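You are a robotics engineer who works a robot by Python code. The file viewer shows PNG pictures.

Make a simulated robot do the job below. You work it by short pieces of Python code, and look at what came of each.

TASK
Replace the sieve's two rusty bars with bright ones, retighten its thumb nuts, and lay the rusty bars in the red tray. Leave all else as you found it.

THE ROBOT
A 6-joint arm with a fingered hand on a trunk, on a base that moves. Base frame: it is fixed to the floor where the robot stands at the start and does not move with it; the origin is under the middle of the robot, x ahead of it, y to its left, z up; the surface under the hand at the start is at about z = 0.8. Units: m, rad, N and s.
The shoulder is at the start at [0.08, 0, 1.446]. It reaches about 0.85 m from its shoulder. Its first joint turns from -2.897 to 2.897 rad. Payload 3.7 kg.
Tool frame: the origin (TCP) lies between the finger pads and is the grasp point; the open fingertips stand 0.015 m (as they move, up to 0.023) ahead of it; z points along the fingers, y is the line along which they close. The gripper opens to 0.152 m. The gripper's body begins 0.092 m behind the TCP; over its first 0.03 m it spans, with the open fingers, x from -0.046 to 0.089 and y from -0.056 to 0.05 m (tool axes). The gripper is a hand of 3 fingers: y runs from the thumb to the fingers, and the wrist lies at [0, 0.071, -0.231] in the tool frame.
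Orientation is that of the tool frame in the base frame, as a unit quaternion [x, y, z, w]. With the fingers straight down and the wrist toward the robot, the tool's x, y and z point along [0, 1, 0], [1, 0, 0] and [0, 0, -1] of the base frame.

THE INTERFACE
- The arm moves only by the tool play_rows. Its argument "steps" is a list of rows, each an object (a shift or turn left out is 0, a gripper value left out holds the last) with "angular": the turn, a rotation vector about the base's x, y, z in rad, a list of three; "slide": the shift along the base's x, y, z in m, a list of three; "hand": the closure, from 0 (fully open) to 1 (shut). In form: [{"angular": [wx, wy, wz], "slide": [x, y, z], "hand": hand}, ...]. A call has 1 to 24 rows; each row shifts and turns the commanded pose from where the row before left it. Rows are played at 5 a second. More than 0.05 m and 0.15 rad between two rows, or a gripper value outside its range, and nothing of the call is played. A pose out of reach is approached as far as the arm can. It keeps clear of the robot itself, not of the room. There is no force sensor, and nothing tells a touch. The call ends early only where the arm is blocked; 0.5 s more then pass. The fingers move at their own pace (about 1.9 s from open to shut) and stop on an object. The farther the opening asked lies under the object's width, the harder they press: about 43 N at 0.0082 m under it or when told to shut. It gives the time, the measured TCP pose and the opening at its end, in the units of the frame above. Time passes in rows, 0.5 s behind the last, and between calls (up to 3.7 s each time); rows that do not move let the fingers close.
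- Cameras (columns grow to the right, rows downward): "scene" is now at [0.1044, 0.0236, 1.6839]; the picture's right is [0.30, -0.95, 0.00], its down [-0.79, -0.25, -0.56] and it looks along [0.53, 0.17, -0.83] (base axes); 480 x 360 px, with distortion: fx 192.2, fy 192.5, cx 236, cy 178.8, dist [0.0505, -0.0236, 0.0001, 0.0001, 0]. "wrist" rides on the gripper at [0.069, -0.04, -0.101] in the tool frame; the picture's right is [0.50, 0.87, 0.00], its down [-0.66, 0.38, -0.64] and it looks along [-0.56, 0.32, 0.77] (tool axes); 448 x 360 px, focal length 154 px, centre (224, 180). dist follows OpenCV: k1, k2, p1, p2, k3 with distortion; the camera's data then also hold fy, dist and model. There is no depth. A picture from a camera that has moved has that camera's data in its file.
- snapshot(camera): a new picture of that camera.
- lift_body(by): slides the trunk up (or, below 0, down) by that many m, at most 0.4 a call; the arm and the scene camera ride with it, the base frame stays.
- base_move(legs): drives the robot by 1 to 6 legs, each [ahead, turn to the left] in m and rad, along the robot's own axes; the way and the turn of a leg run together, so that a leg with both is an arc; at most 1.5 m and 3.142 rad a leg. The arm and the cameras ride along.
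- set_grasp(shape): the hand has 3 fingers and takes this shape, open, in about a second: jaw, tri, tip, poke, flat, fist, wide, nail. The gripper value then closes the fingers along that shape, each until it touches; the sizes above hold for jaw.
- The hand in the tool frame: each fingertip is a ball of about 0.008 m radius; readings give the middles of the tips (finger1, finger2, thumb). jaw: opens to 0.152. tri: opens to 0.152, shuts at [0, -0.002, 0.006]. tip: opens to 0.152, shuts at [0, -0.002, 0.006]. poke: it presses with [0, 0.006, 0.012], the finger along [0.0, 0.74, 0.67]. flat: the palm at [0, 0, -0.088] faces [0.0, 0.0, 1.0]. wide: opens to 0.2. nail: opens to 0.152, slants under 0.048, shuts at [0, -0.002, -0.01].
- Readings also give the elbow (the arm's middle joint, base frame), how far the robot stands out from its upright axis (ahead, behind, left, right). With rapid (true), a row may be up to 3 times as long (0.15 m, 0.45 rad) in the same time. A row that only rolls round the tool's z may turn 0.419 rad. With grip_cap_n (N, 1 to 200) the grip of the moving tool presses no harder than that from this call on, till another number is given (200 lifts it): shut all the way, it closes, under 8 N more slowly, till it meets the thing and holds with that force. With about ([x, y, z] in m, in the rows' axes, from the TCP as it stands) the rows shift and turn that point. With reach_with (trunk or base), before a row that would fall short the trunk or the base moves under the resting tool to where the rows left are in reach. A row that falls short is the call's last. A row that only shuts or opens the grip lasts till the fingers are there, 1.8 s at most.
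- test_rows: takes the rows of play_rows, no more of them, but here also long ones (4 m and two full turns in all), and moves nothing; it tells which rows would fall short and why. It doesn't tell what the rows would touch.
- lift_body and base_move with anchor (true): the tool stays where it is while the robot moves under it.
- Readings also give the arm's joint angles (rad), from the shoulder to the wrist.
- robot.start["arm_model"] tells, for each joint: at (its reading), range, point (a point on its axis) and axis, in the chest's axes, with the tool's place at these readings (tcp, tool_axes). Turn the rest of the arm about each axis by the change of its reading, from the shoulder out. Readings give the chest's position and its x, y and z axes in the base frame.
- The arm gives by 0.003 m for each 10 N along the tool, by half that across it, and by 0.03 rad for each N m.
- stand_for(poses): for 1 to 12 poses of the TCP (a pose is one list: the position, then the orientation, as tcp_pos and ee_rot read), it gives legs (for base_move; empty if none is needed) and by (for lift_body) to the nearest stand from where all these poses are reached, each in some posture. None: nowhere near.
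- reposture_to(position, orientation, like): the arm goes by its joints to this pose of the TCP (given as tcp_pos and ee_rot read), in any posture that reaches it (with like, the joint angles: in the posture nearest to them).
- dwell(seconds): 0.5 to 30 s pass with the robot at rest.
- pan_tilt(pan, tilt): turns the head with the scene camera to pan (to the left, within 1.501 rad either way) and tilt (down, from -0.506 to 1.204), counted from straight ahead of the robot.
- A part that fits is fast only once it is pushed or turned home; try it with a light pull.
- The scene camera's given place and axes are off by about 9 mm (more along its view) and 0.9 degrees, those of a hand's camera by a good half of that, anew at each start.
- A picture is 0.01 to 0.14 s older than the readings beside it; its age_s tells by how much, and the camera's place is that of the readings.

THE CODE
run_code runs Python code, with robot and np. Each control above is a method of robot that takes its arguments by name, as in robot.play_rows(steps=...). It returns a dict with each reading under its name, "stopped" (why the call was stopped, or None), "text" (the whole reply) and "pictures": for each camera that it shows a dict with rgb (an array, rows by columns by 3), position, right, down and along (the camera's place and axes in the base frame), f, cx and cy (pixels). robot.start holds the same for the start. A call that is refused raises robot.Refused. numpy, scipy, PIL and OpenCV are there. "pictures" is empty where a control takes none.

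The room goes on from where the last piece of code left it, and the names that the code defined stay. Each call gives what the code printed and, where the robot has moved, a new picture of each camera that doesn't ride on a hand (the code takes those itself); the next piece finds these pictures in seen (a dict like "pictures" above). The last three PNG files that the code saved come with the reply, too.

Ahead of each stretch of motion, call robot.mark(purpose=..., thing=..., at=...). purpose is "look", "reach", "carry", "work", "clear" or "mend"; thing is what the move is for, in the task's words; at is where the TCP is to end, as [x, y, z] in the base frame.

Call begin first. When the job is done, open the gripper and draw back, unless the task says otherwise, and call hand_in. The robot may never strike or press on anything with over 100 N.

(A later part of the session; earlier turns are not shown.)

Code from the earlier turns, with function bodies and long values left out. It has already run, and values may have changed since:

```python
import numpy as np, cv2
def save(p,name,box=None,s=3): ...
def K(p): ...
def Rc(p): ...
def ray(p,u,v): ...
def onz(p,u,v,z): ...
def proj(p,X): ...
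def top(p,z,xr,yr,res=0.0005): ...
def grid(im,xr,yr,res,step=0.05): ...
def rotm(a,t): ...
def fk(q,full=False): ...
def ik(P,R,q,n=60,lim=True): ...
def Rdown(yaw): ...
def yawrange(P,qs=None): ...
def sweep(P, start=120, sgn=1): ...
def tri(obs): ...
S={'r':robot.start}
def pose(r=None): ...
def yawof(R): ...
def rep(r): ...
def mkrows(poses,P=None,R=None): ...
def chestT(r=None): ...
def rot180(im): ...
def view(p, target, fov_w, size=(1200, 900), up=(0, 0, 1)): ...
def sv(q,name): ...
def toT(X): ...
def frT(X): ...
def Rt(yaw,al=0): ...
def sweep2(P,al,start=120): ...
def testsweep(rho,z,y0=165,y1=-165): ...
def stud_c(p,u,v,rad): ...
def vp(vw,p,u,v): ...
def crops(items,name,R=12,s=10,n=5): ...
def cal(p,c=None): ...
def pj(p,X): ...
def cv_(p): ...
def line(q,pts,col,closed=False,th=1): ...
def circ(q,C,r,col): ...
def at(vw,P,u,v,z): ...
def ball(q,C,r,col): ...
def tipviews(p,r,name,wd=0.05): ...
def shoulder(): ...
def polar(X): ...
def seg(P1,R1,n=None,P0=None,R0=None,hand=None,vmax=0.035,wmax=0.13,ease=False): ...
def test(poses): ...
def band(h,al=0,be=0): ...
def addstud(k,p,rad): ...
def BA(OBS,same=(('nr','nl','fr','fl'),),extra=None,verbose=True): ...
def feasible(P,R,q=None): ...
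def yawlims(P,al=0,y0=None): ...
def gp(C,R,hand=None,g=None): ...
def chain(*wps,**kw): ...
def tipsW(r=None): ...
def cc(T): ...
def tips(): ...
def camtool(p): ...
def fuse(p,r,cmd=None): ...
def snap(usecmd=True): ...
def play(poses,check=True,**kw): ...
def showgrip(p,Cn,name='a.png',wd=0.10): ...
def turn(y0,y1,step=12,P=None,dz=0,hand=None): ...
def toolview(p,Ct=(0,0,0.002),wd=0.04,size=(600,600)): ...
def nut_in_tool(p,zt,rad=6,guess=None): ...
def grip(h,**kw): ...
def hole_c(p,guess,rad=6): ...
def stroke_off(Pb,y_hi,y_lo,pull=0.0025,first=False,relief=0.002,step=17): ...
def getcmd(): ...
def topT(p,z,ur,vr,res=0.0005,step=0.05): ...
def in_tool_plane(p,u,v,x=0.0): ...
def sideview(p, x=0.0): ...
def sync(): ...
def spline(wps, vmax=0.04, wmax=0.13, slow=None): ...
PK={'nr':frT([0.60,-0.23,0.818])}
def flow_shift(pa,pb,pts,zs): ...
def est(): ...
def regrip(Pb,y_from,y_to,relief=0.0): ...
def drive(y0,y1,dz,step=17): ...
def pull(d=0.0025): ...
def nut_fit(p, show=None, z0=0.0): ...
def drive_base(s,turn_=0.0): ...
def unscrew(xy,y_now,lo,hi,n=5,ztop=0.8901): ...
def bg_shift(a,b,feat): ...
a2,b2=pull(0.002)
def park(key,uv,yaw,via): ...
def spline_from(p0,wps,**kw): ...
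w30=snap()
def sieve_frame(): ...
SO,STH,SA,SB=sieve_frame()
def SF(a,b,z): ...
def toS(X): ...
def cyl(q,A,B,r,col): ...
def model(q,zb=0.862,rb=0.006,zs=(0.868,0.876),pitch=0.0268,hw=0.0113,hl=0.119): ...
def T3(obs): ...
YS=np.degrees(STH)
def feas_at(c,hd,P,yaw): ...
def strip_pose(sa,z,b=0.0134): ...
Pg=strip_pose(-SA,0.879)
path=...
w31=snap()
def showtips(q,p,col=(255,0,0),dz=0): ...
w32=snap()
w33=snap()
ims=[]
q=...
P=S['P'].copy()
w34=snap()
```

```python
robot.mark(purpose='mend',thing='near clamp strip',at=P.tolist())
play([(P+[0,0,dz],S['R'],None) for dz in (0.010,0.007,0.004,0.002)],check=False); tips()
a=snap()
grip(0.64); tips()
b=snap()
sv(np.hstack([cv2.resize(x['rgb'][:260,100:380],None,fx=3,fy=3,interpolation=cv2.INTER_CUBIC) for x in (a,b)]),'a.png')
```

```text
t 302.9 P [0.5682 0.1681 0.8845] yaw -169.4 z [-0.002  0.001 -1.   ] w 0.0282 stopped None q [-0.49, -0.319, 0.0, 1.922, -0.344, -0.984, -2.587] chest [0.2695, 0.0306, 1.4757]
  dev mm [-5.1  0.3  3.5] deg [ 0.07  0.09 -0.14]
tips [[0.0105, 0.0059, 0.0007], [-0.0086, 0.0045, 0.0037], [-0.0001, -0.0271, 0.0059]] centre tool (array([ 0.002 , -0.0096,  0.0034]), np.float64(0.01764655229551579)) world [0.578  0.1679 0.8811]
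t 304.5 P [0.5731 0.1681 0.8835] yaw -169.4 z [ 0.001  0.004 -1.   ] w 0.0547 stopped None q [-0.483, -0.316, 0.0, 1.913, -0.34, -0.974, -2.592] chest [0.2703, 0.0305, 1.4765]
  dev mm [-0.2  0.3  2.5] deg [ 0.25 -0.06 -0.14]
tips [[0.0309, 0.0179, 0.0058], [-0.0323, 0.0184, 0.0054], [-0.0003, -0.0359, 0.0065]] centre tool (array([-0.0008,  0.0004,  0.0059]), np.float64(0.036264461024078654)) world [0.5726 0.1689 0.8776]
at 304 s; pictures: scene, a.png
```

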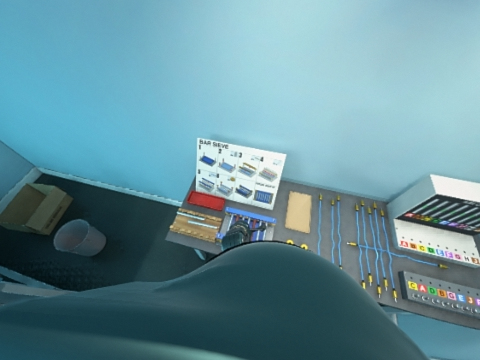

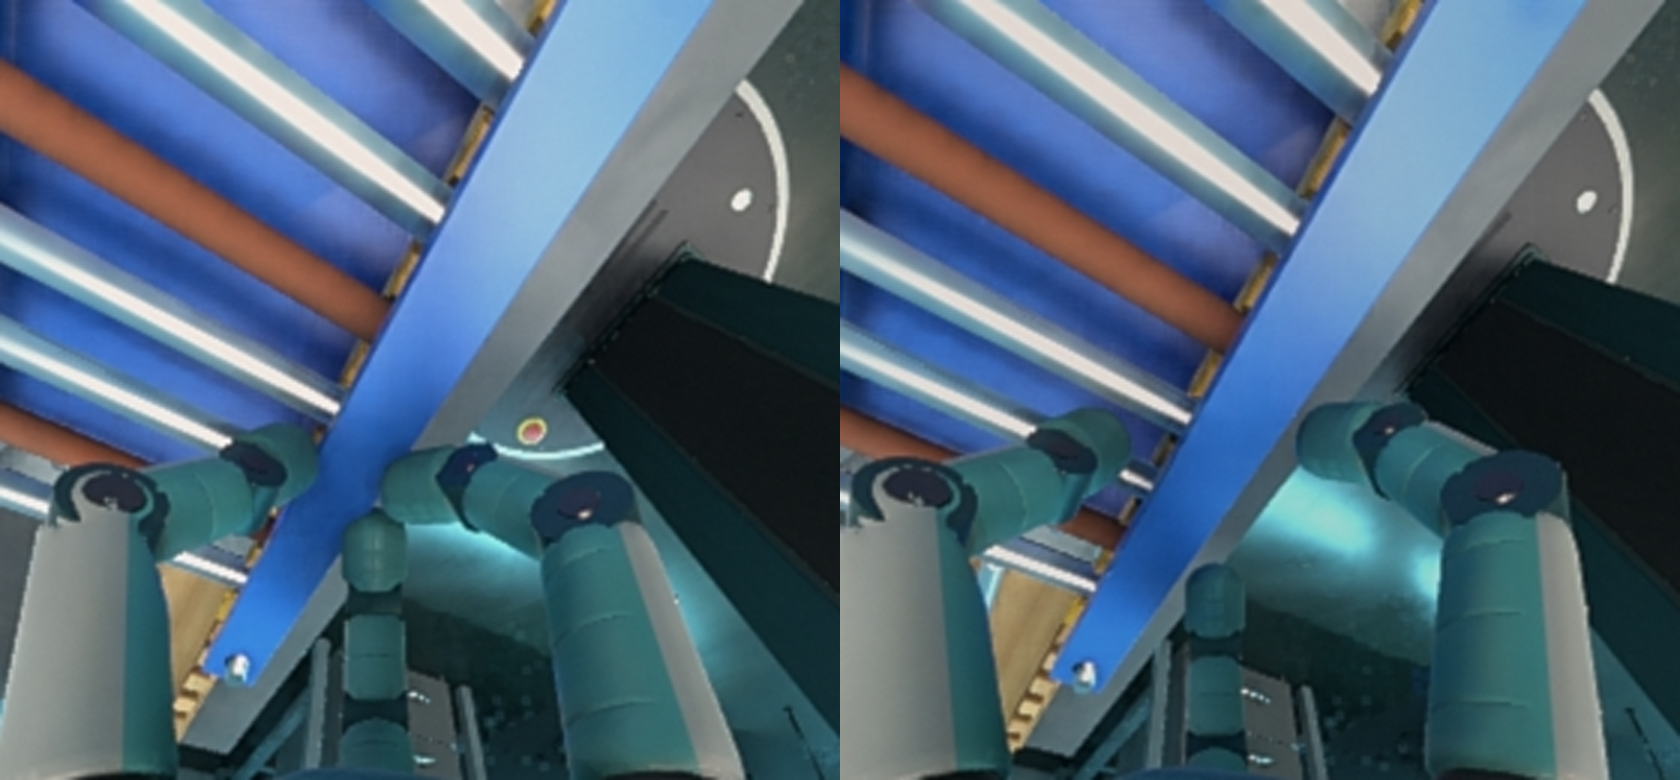

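```python
b=snap()
ims=[]
for x in (w32,b):
    q=view(cal(x),SF(-SA,0.09,0.876),0.08,(800,800)); model(q); ims.append(q['rgb'])
sv(np.hstack(ims),'a.png')
ims=[]
for x in (w32,b):
    q=view(cal(x),SF(-SA,-0.06,0.876),0.10,(800,800)); model(q); ims.append(q['rgb'])
sv(np.hstack(ims),'b.png')
print(getcmd(),S['P'],est())
```

```text
[0.5732 0.1671 0.8819] [0.5733 0.1678 0.881 ] (array([0.5731, 0.1681, 0.8835]), array([0.5726, 0.1683, 0.8828]), array([0.5732, 0.1671, 0.8819]))
at 304 s; pictures: scene, a.png, b.png
```

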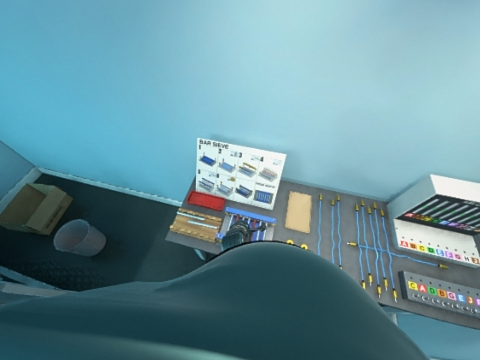

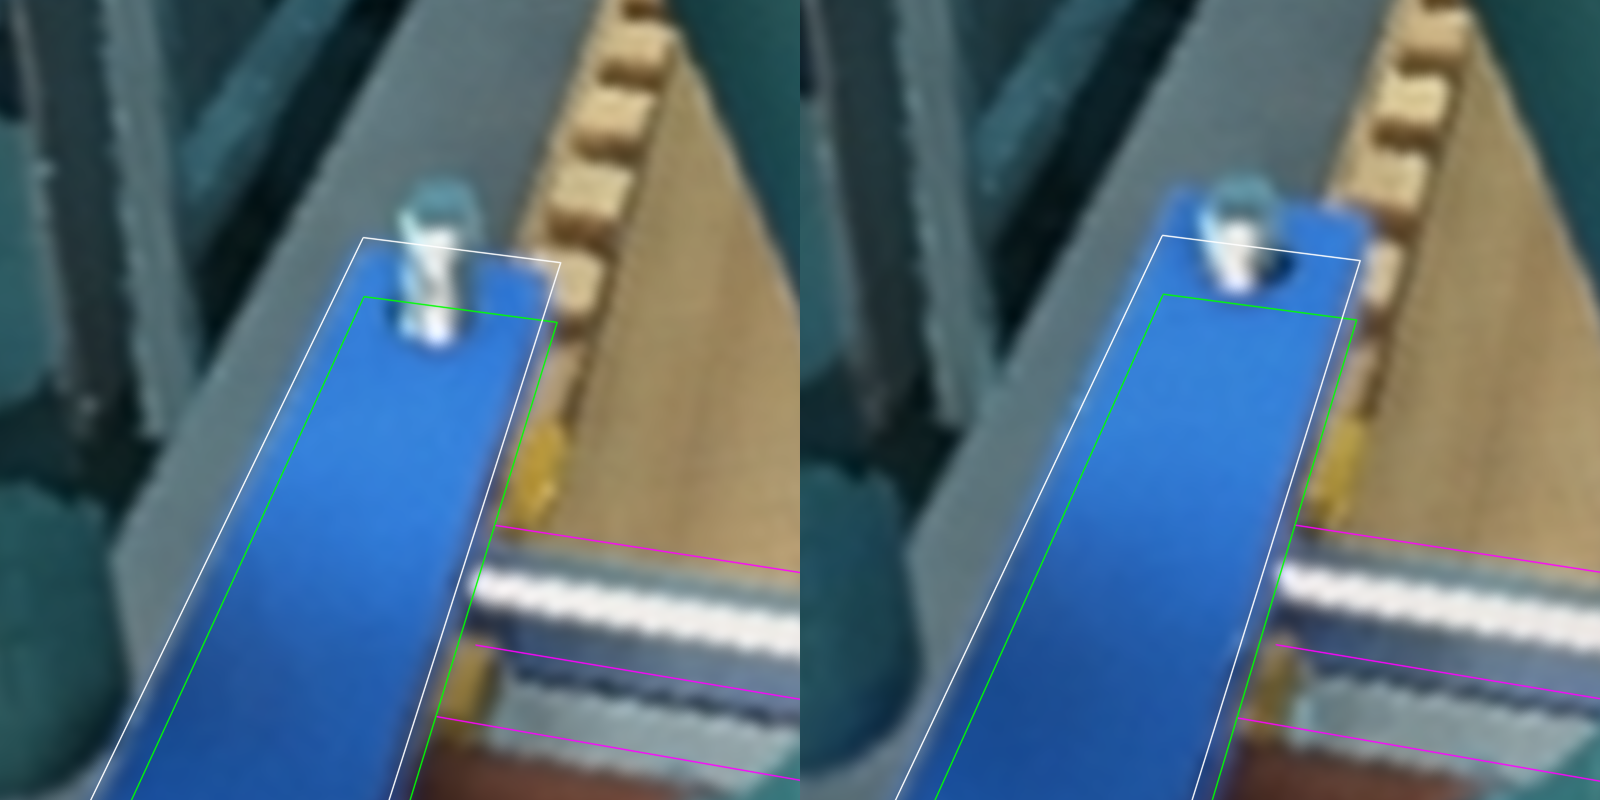

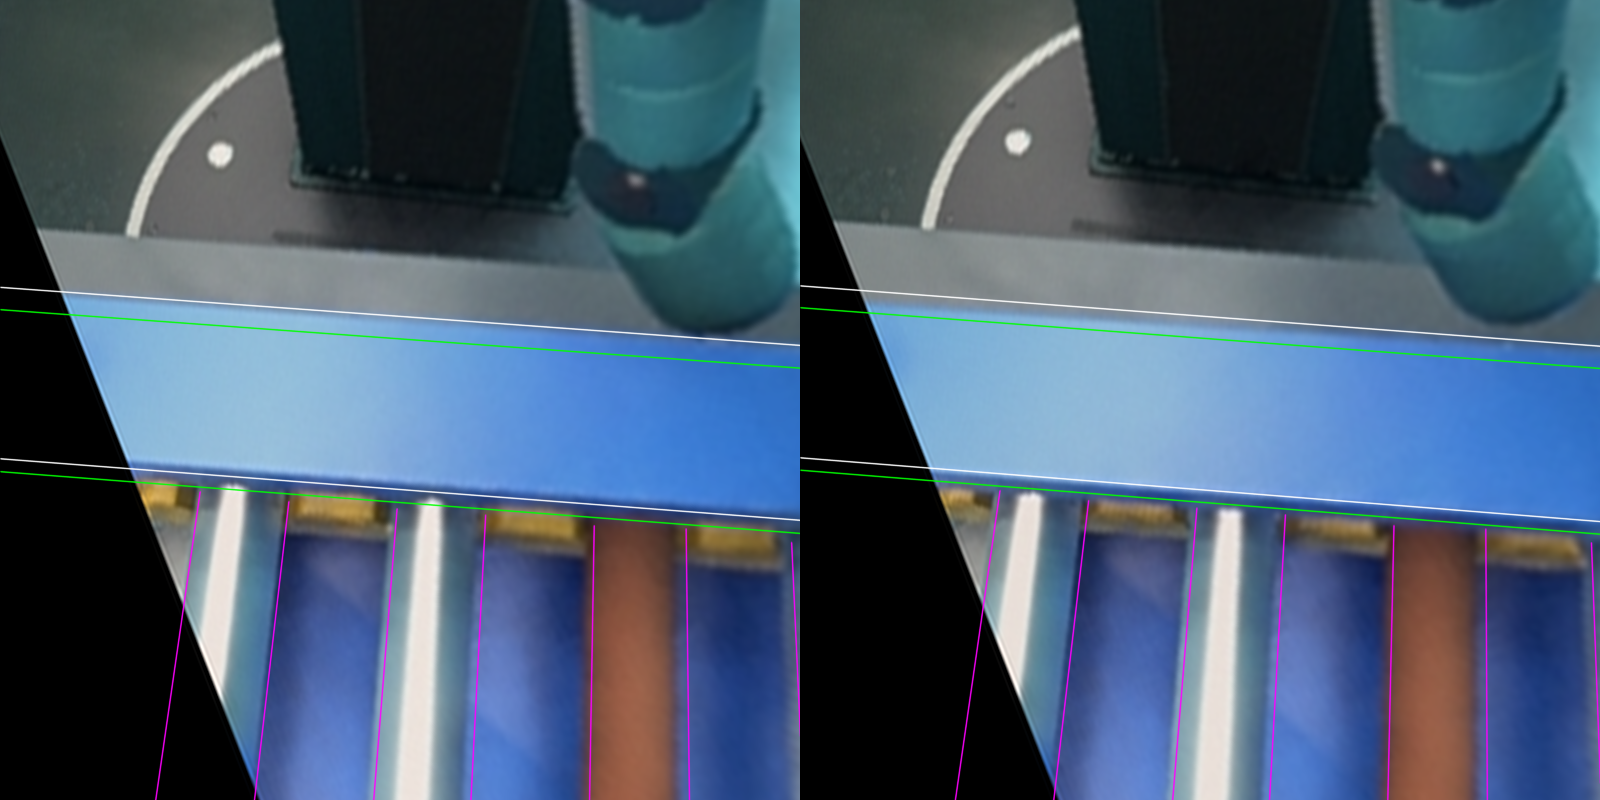

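```python
robot.mark(purpose='reach',thing='near clamp strip',at=S['P'].tolist())
grip(0.81,grip_cap_n=12); tips()
w35=snap()
robot.mark(purpose='carry',thing='near clamp strip (to the pad)',at=frT([0.8475,-0.214,0.815]).tolist())
P=S['P'].copy()
play([(P+[0,0,dz],S['R'],None) for dz in (0.002,0.004,0.007)],check=False); tips()
w36=snap()
sv(np.hstack([cv2.resize(x['rgb'][:260,100:380],None,fx=3,fy=3,interpolation=cv2.INTER_CUBIC) for x in (w35,w36)]),'a.png')
```

```text
t 305.9 P [0.5719 0.1684 0.8833] yaw -169.4 z [ 0.001  0.004 -1.   ] w 0.0323 stopped None q [-0.483, -0.318, 0.0, 1.913, -0.34, -0.974, -2.592] chest [0.2699, 0.0305, 1.4765]
  dev mm [-1.4  0.6  2.3] deg [ 0.25 -0.06 -0.14]
tips [[0.0146, 0.0089, 0.0044], [-0.0146, 0.0089, 0.0025], [-0.0001, -0.0235, 0.0062]] centre tool (array([-0.    , -0.004 ,  0.0044]), np.float64(0.019489608400511314)) world [0.5759 0.1692 0.8789]
t 307.0 P [0.5708 0.1676 0.8884] yaw -169.4 z [-0.006  0.002 -1.   ] w 0.0297 stopped None q [-0.483, -0.319, 0.0, 1.939, -0.332, -1.004, -2.602] chest [0.2699, 0.0303, 1.4764]
  dev mm [-2.5 -0.2  0.4] deg [ 0.13  0.34 -0.14]
tips [[0.0141, 0.0082, 0.0027], [-0.0142, 0.0079, 0.004], [-0.0002, -0.0248, 0.0059]] centre tool (array([ 0.0001, -0.0053,  0.0042]), np.float64(0.019474065623193742)) world [0.576  0.1685 0.8842]
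at 307 s; pictures: scene, a.png
```

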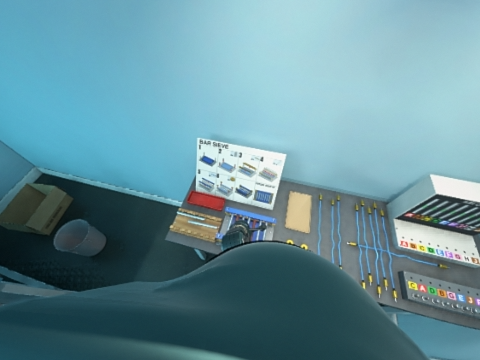

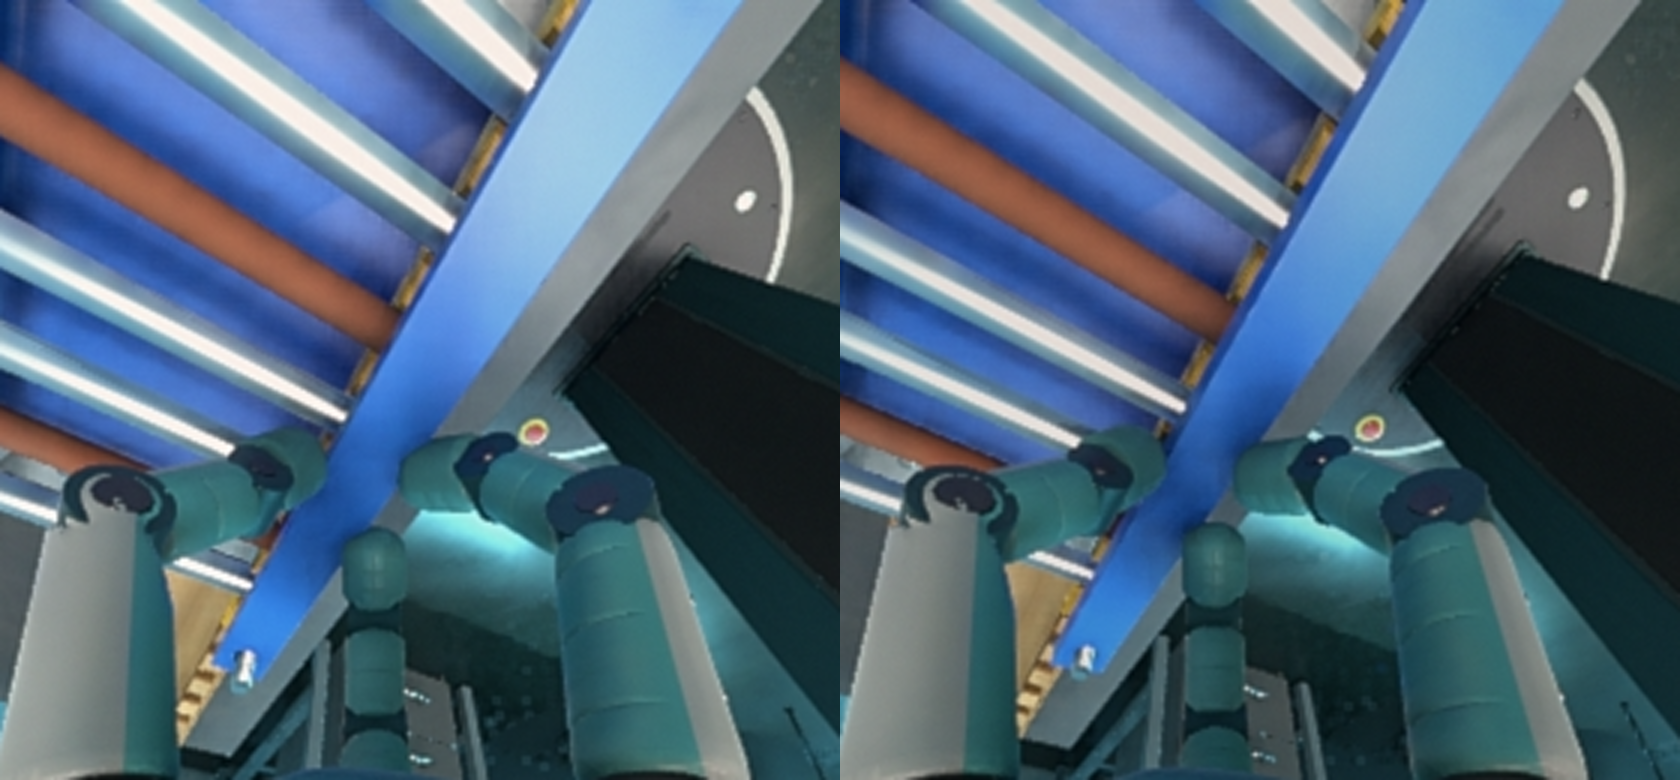

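```python
robot.mark(purpose='mend',thing='near clamp strip',at=(Pg+[0,0,0.022]).tolist())
play([(P+[0,0,0.003],S['R'],None),(P,S['R'],None),(P,S['R'],0.64),(P+[0,0,0.01],S['R'],None),(P+[0,0,0.022],S['R'],None)],check=False)
r=robot.set_grasp(shape='jaw'); rep(r); print(r['fingertips'])
grip(0.64); tips()
w37=snap(); save(w37,'a.png',None,2)
sv(np.hstack([sideview(w31,0.010),sideview(w37,0.010),sideview(w36,0.010)]),'b.png')
```

```text
t 309.2 P [0.5716 0.1672 0.9041] yaw -169.4 z [ 0.001  0.004 -1.   ] w 0.0564 stopped None q [-0.482, -0.325, 0.0, 2.004, -0.323, -1.049, -2.625] chest [0.2704, 0.0306, 1.4765]
  dev mm [-1.7 -0.6  1.1] deg [ 0.25 -0.06 -0.07]
t 310.1 P [0.5719 0.1673 0.904 ] yaw -169.4 z [ 0.001  0.004 -1.   ] w 0.1426 stopped None q [-0.482, -0.325, 0.0, 2.002, -0.323, -1.049, -2.625] chest [0.2705, 0.0306, 1.4765]
[[0.0722, 0.042, 0.0062], [-0.0718, 0.0423, 0.0061], [0.0008, -0.084, 0.0057]]
t 312.7 P [0.5718 0.1672 0.904 ] yaw -169.4 z [ 0.001  0.004 -1.   ] w 0.0535 stopped None q [-0.482, -0.325, 0.0, 2.002, -0.323, -1.049, -2.625] chest [0.2705, 0.0306, 1.4765]
  dev mm [-1.5 -0.6  1. ] deg [ 0.25 -0.06 -0.07]
tips [[0.0291, 0.0163, 0.0061], [-0.0294, 0.0171, 0.006], [0.0001, -0.0358, 0.0063]] centre tool (array([-0.0004, -0.0014,  0.0061]), np.float64(0.03440156226243468)) world [0.5731 0.1679 0.8979]
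at 313 s; pictures: scene, a.png, b.png
```

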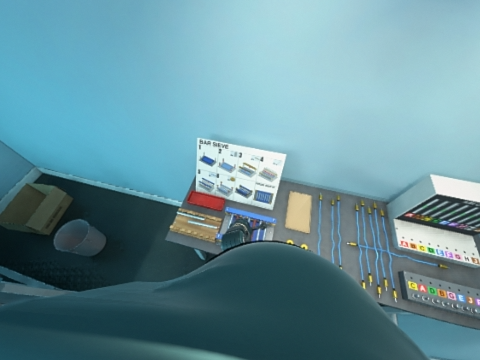

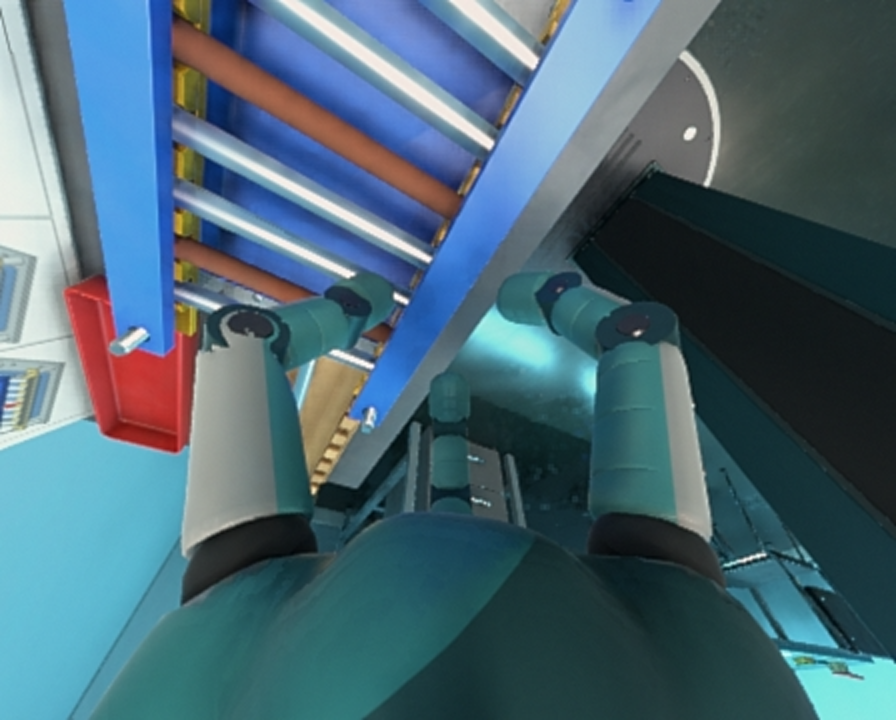

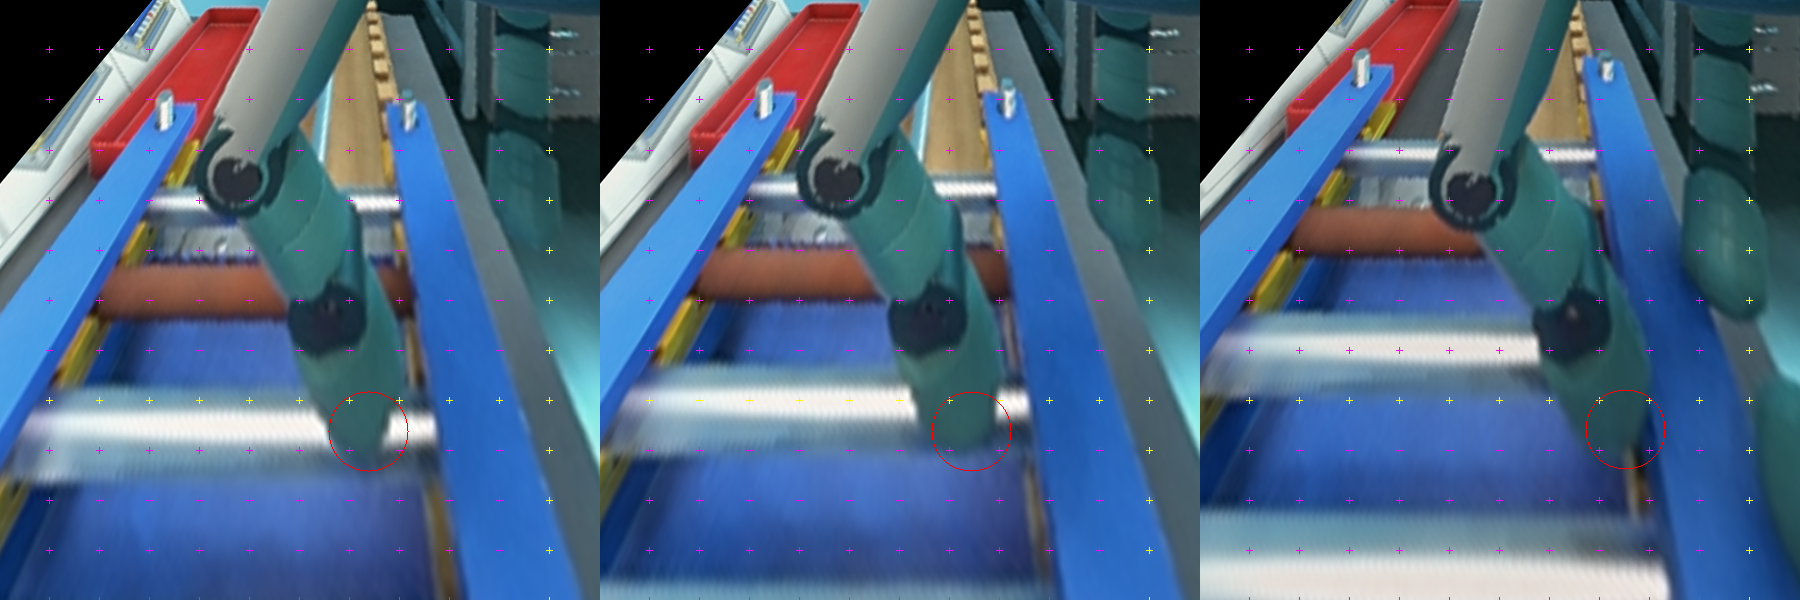

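```python
sync()
Pg=SF(-SA-0.009,0.0134,0.876)
robot.mark(purpose='reach',thing='near clamp strip',at=Pg.tolist())
play(spline([(Pg+[0,0,0.010],S['R'],None,0.012),(Pg,S['R'],None,0.005)])); tips()
grip(1.0,grip_cap_n=10); tips()
w38=snap()
robot.mark(purpose='carry',thing='near clamp strip (to the pad)',at=frT([0.8475,-0.214,0.815]).tolist())
P=S['P'].copy()
play([(P+[0,0,dz],S['R'],None) for dz in (0.002,0.004,0.007)],check=False); tips()
w39=snap()
sv(np.hstack([cv2.resize(x['rgb'][:260,100:380],None,fx=3,fy=3,interpolation=cv2.INTER_CUBIC) for x in (w38,w39)]),'a.png')
```

```text
sync mm [-0.4 -0.3  1.1]
t 313.9 P [0.5704 0.1666 0.8756] yaw -169.4 z [ 0.001  0.004 -1.   ] w 0.0532 stopped None q [-0.489, -0.321, 0.0, 1.892, -0.351, -0.951, -2.574] chest [0.2704, 0.0306, 1.4765]
  dev mm [ 0.1 -0.6 -0.4] deg [ 0.25 -0.06 -0.07]
tips [[0.0305, 0.0174, 0.0057], [-0.0301, 0.017, 0.0054], [-0.0003, -0.0352, 0.0067]] centre tool (array([ 0.0003, -0.0002,  0.0059]), np.float64(0.03496271008773625)) world [0.5707 0.1664 0.8697]
t 315.4 P [0.5712 0.1674 0.8766] yaw -169.4 z [-0.002  0.004 -1.   ] w 0.0272 stopped None q [-0.49, -0.323, 0.0, 1.894, -0.351, -0.953, -2.574] chest [0.27, 0.0303, 1.4765]
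  dev mm [0.9 0.2 0.6] deg [ 0.23  0.1  -0.07]
tips [[0.0148, 0.0088, 0.0077], [-0.0164, 0.0095, 0.0068], [-0.0005, -0.0296, 0.0055]] centre tool (array([-0.0012, -0.0071,  0.0067]), np.float64(0.022522526818841176)) world [0.5779 0.1699 0.8699]
t 316.5 P [0.5674 0.1663 0.8815] yaw -169.4 z [-0.007  0.001 -1.   ] w 0.0183 stopped None q [-0.49, -0.326, 0.0, 1.918, -0.342, -0.979, -2.585] chest [0.2705, 0.03, 1.4764]
  dev mm [-2.9 -0.9 -1.5] deg [ 0.04  0.41 -0.07]
tips [[0.0062, 0.0039, 0.0076], [-0.0063, 0.0036, 0.0055], [-0.0007, -0.0297, 0.0077]] centre tool (array([ 0.0003, -0.0124,  0.0069]), np.float64(0.017326483804687095)) world [0.5796 0.1682 0.8745]
at 317 s; pictures: scene, a.png
```

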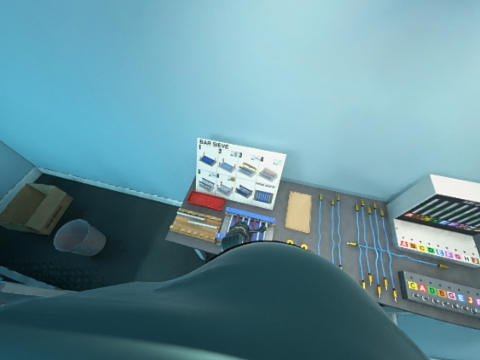

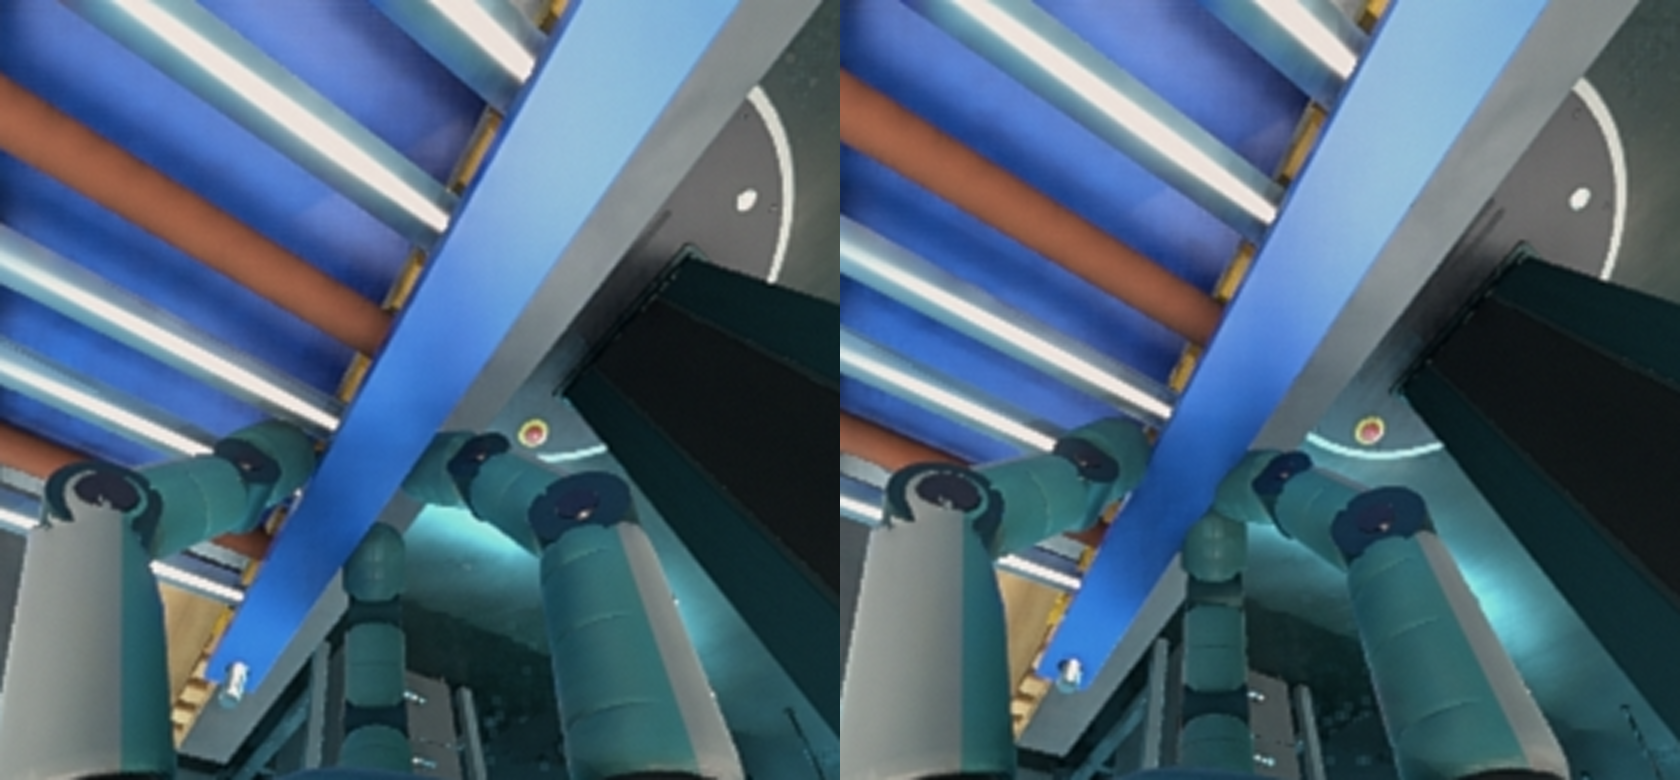

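```python
P=SF(-SA-0.0128,0.0134,0.883)
play([(P+[0,0,dz],S['R'],None) for dz in (0,0.003,0.007,0.011)],check=False); tips()
w40=snap()
play([(P+[0,0,dz],S['R'],None) for dz in (0.015,0.020,0.026,0.033)],check=False); tips()
w41=snap()
sv(np.hstack([cv2.resize(x['rgb'][:260,100:380],None,fx=3,fy=3,interpolation=cv2.INTER_CUBIC) for x in (w40,w41)]),'a.png')
```

```text
t 317.9 P [0.5674 0.1666 0.8917] yaw -169.4 z [ 0.001  0.004 -1.   ] w 0.0177 stopped None q [-0.496, -0.335, 0.0, 1.965, -0.34, -1.011, -2.59] chest [0.2705, 0.0306, 1.4761]
  dev mm [ 0.8  0.1 -2.3] deg [ 0.25 -0.06 -0.14]
tips [[0.006, 0.0045, 0.0065], [-0.0058, 0.0041, 0.0054], [-0.0007, -0.0297, 0.0077]] centre tool (array([ 0.0007, -0.0122,  0.0065]), np.float64(0.017542690095394806)) world [0.5795 0.1682 0.8852]
t 319.2 P [0.5661 0.168  0.915 ] yaw -169.5 z [ 0.002  0.006 -1.   ] w 0.0155 stopped None q [-0.497, -0.335, 0.0, 2.053, -0.325, -1.091, -2.621] chest [0.2707, 0.031, 1.4772]
  dev mm [-0.5  1.5 -1. ] deg [ 0.34 -0.13 -0.14]
tips [[0.0056, 0.0032, 0.0055], [-0.0058, 0.0041, 0.0054], [0.0005, -0.0147, 0.0011]] centre tool (array([-0.0008, -0.0047,  0.004 ]), np.float64(0.010112889200557596)) world [0.5706 0.1696 0.911 ]
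at 320 s; pictures: scene, a.png
```

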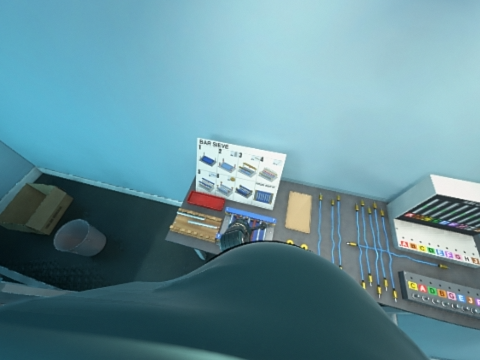

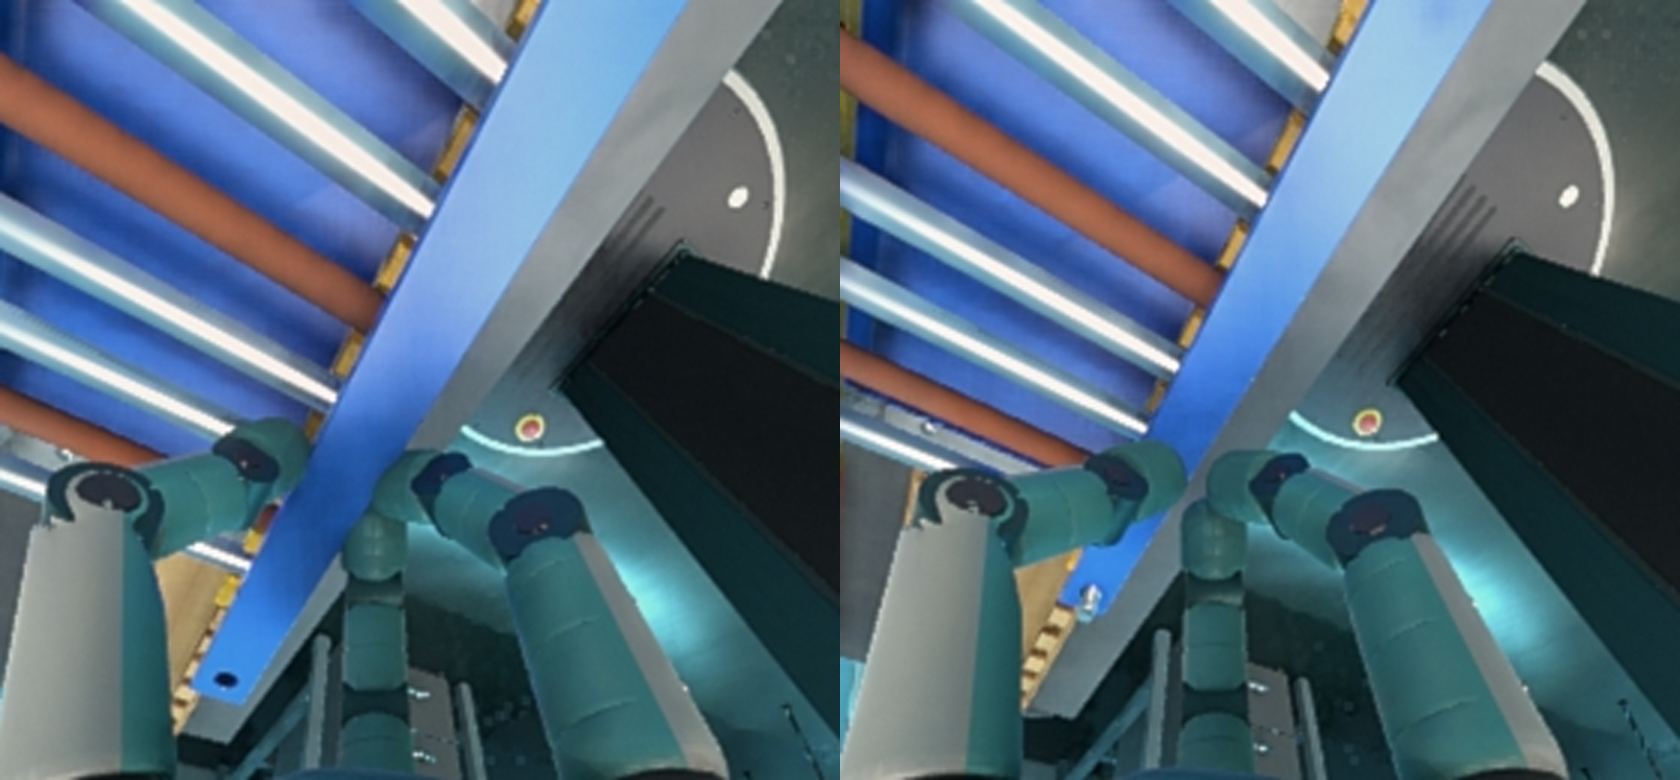

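```python
sv(np.hstack([cv2.resize(x['rgb'],None,fx=2,fy=2,interpolation=cv2.INTER_CUBIC) for x in (w40,w41)]),'a.png')
def strip_edges(p):
    # blue strip's two long edges, row by row
    im=p['rgb'].astype(int); out=[]
    return out
for x,n in ((w38,'38'),(w39,'39'),(w40,'40'),(w41,'41')): print(n,toS(x['tool'][0]))
ims=[]
for x in (w38,w39,w40,w41):
    q=view(cal(x),SF(-SA,0.10,0.885),0.06,(450,600)); model(q); 
    line(q,[SF(-SA,SB,0.8765),SF(-SA,SB,0.8904)],(255,0,0)); ims.append(q['rgb'])
sv(np.hstack(ims),'b.png')
ims=[]
for x in (w38,w39,w40,w41):
    q=view(cal(x),SF(-SA,-0.07,0.88),0.08,(900,450)); model(q); ims.append(q['rgb'])
sv(np.vstack([np.hstack(ims[:2]),np.hstack(ims[2:])]),'c.png')
```

```text
38 [-0.075   0.014   0.8762]
39 [-0.0769  0.0135  0.8822]
40 [-0.0783  0.0141  0.8928]
41 [-0.0786  0.0143  0.9155]
at 320 s; pictures: a.png, b.png, c.png
```

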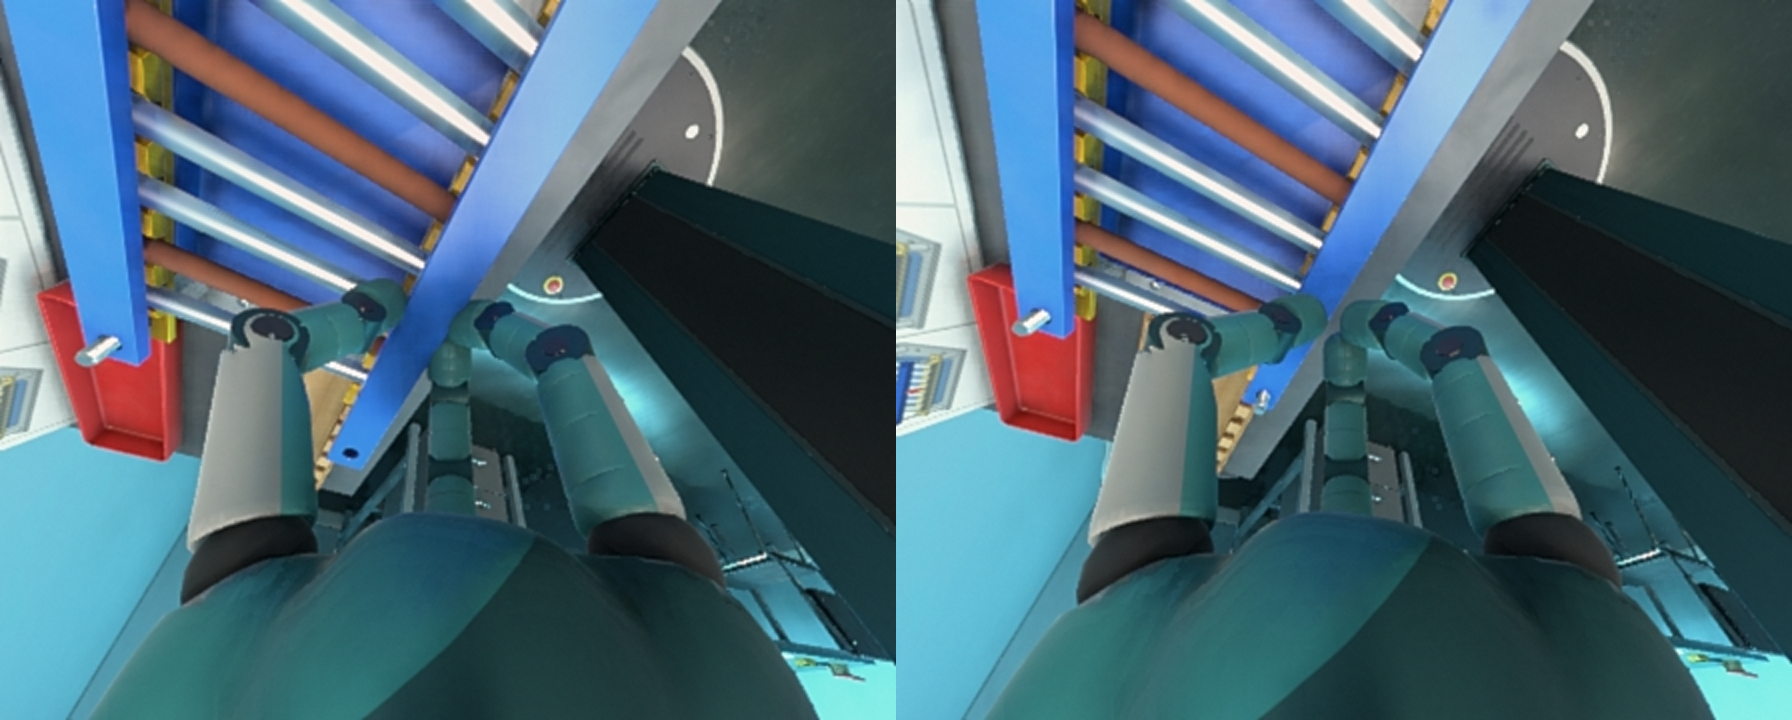

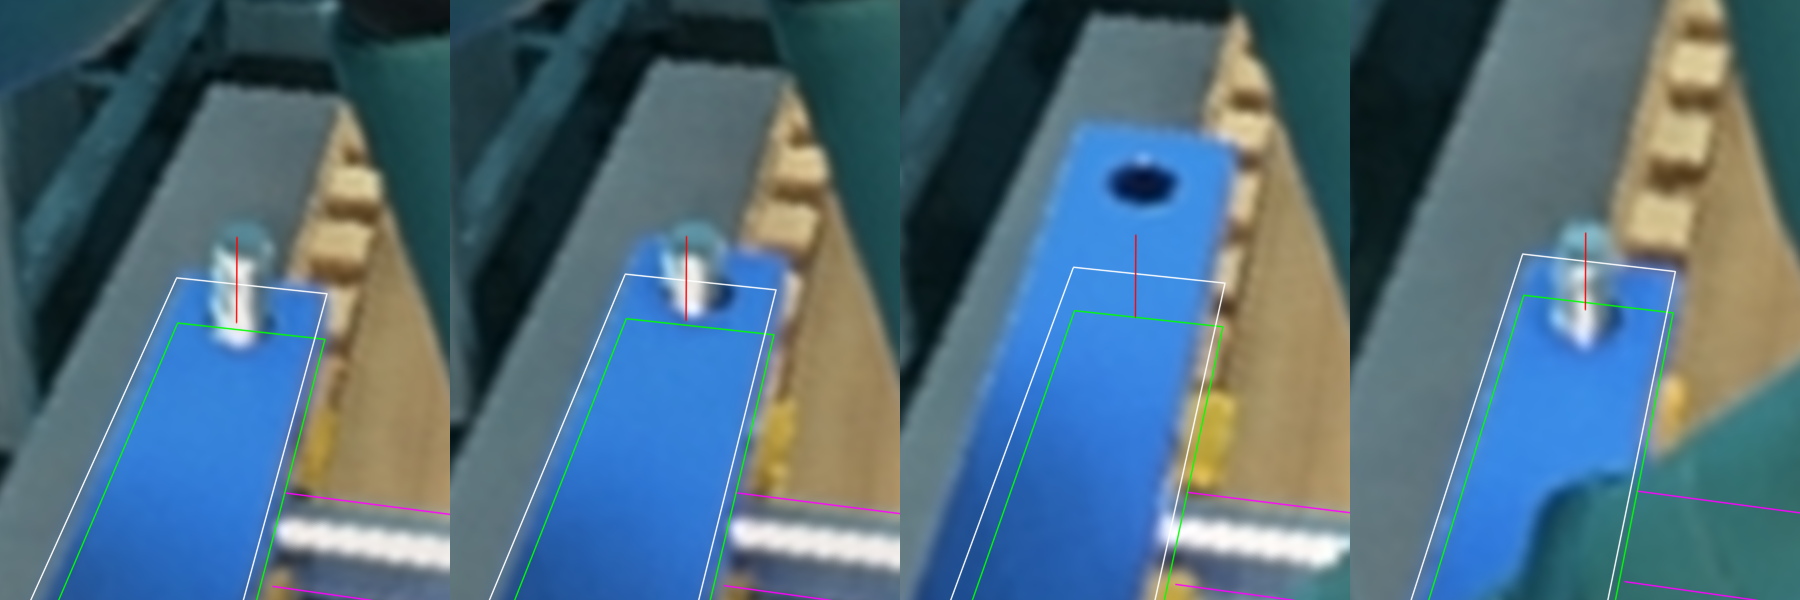

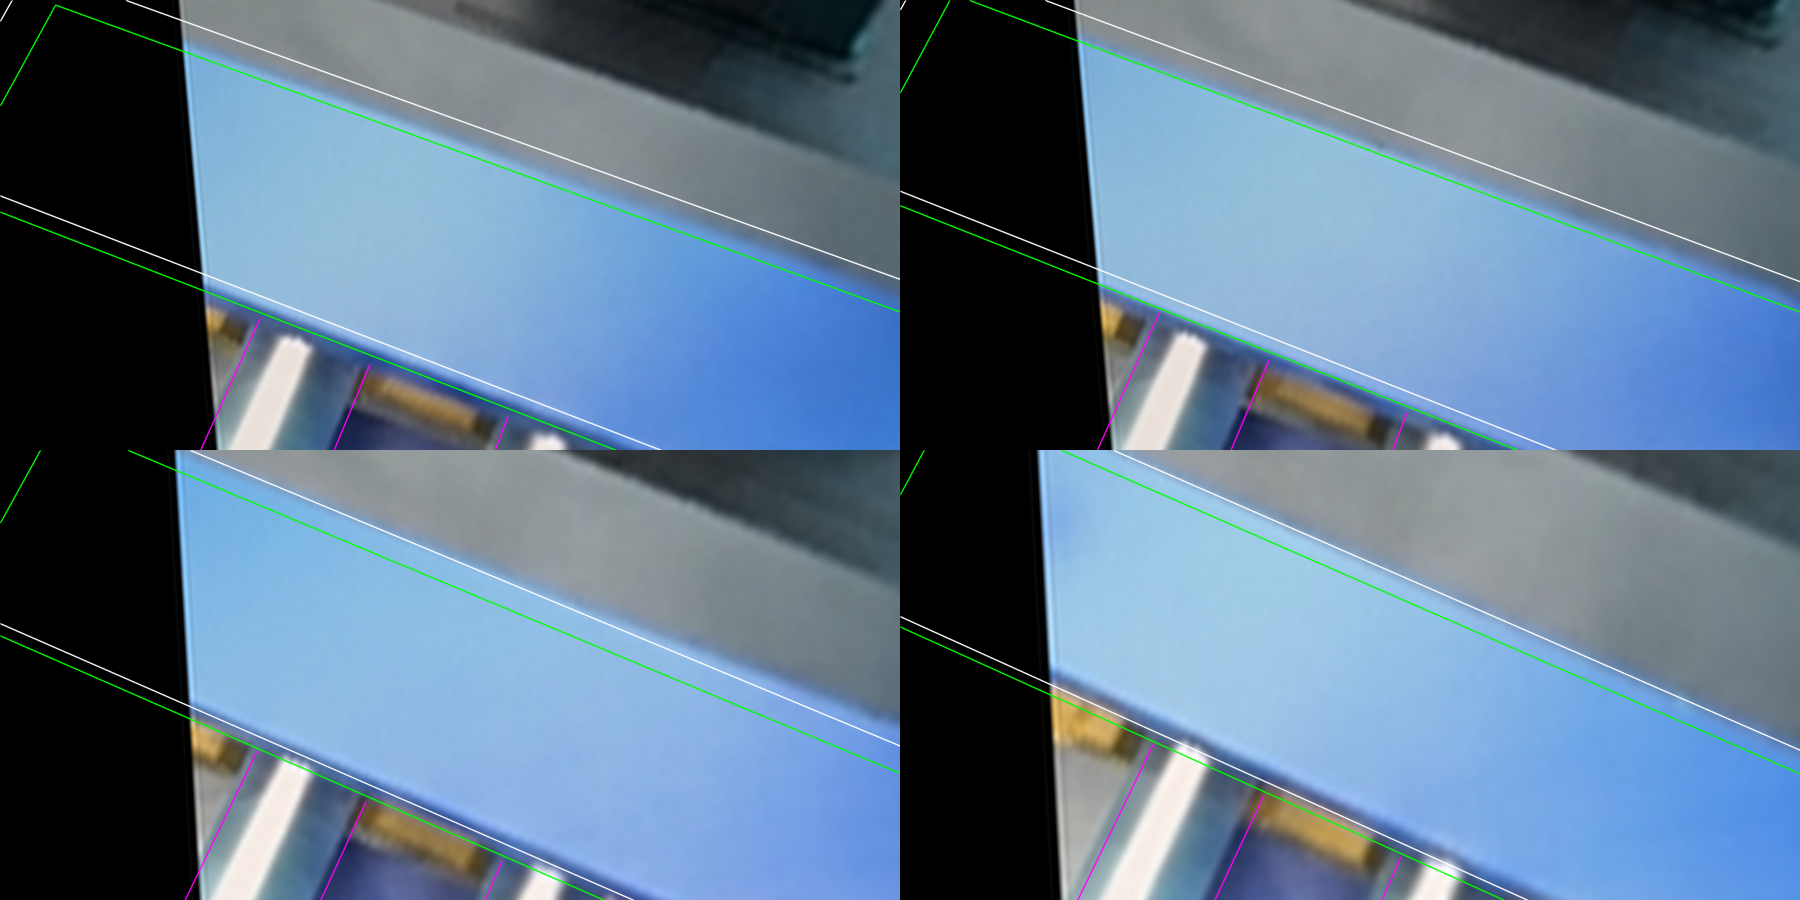

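```python
Pg=SF(-SA-0.0125,-0.0134,0.876)
robot.mark(purpose='mend',thing='near clamp strip',at=Pg.tolist())
sync()
play([(S['P'],S['R'],0.62)]+spline([(Pg+[0,0,0.025],S['R'],None,0.015),(Pg+[0,0,0.010],S['R'],None,0.012),(Pg,S['R'],None,0.005)])); tips()
w42=snap()
def ends(ps,sa,name,z=0.883,wd=0.05):
    rows=[]
    for sb in (SB,-SB):
        ims=[]
        for x in ps:
            q=view(cal(x),SF(sa,sb,z),wd,(450,450),up=(0,0,1) if sb>0 else SF(0,1,0)-SF(0,0,0)); model(q)
            line(q,[SF(sa,sb,0.8765),SF(sa,sb,0.8904)],(255,0,0)); circ(q,SF(sa,sb,0.8904),0.003,(255,0,0)); ims.append(q['rgb'])
        rows.append(np.hstack(ims))
    sv(np.vstack(rows),name)
ends([w42],-SA,'a.png'); save(w42,'b.png',None,2)
```

```text
sync mm [ 1.   0.4 -3. ]
t 322.3 P [0.5719 0.1399 0.8791] yaw -169.4 z [ 0.003  0.003 -1.   ] w 0.0573 stopped None q [-0.36, -0.363, 0.0, 1.932, -0.258, -0.913, -2.728] chest [0.2715, 0.0307, 1.476]
  dev mm [ 0.  -0.4  3.1] deg [ 0.18 -0.15 -0.14]
tips [[0.0324, 0.0188, 0.0072], [-0.032, 0.0193, 0.0061], [0.0003, -0.0374, 0.0061]] centre tool (array([0.0001, 0.    , 0.0065]), np.float64(0.03740972646388615)) world [0.5719 0.1399 0.8726]
at 322 s; pictures: scene, a.png, b.png
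```

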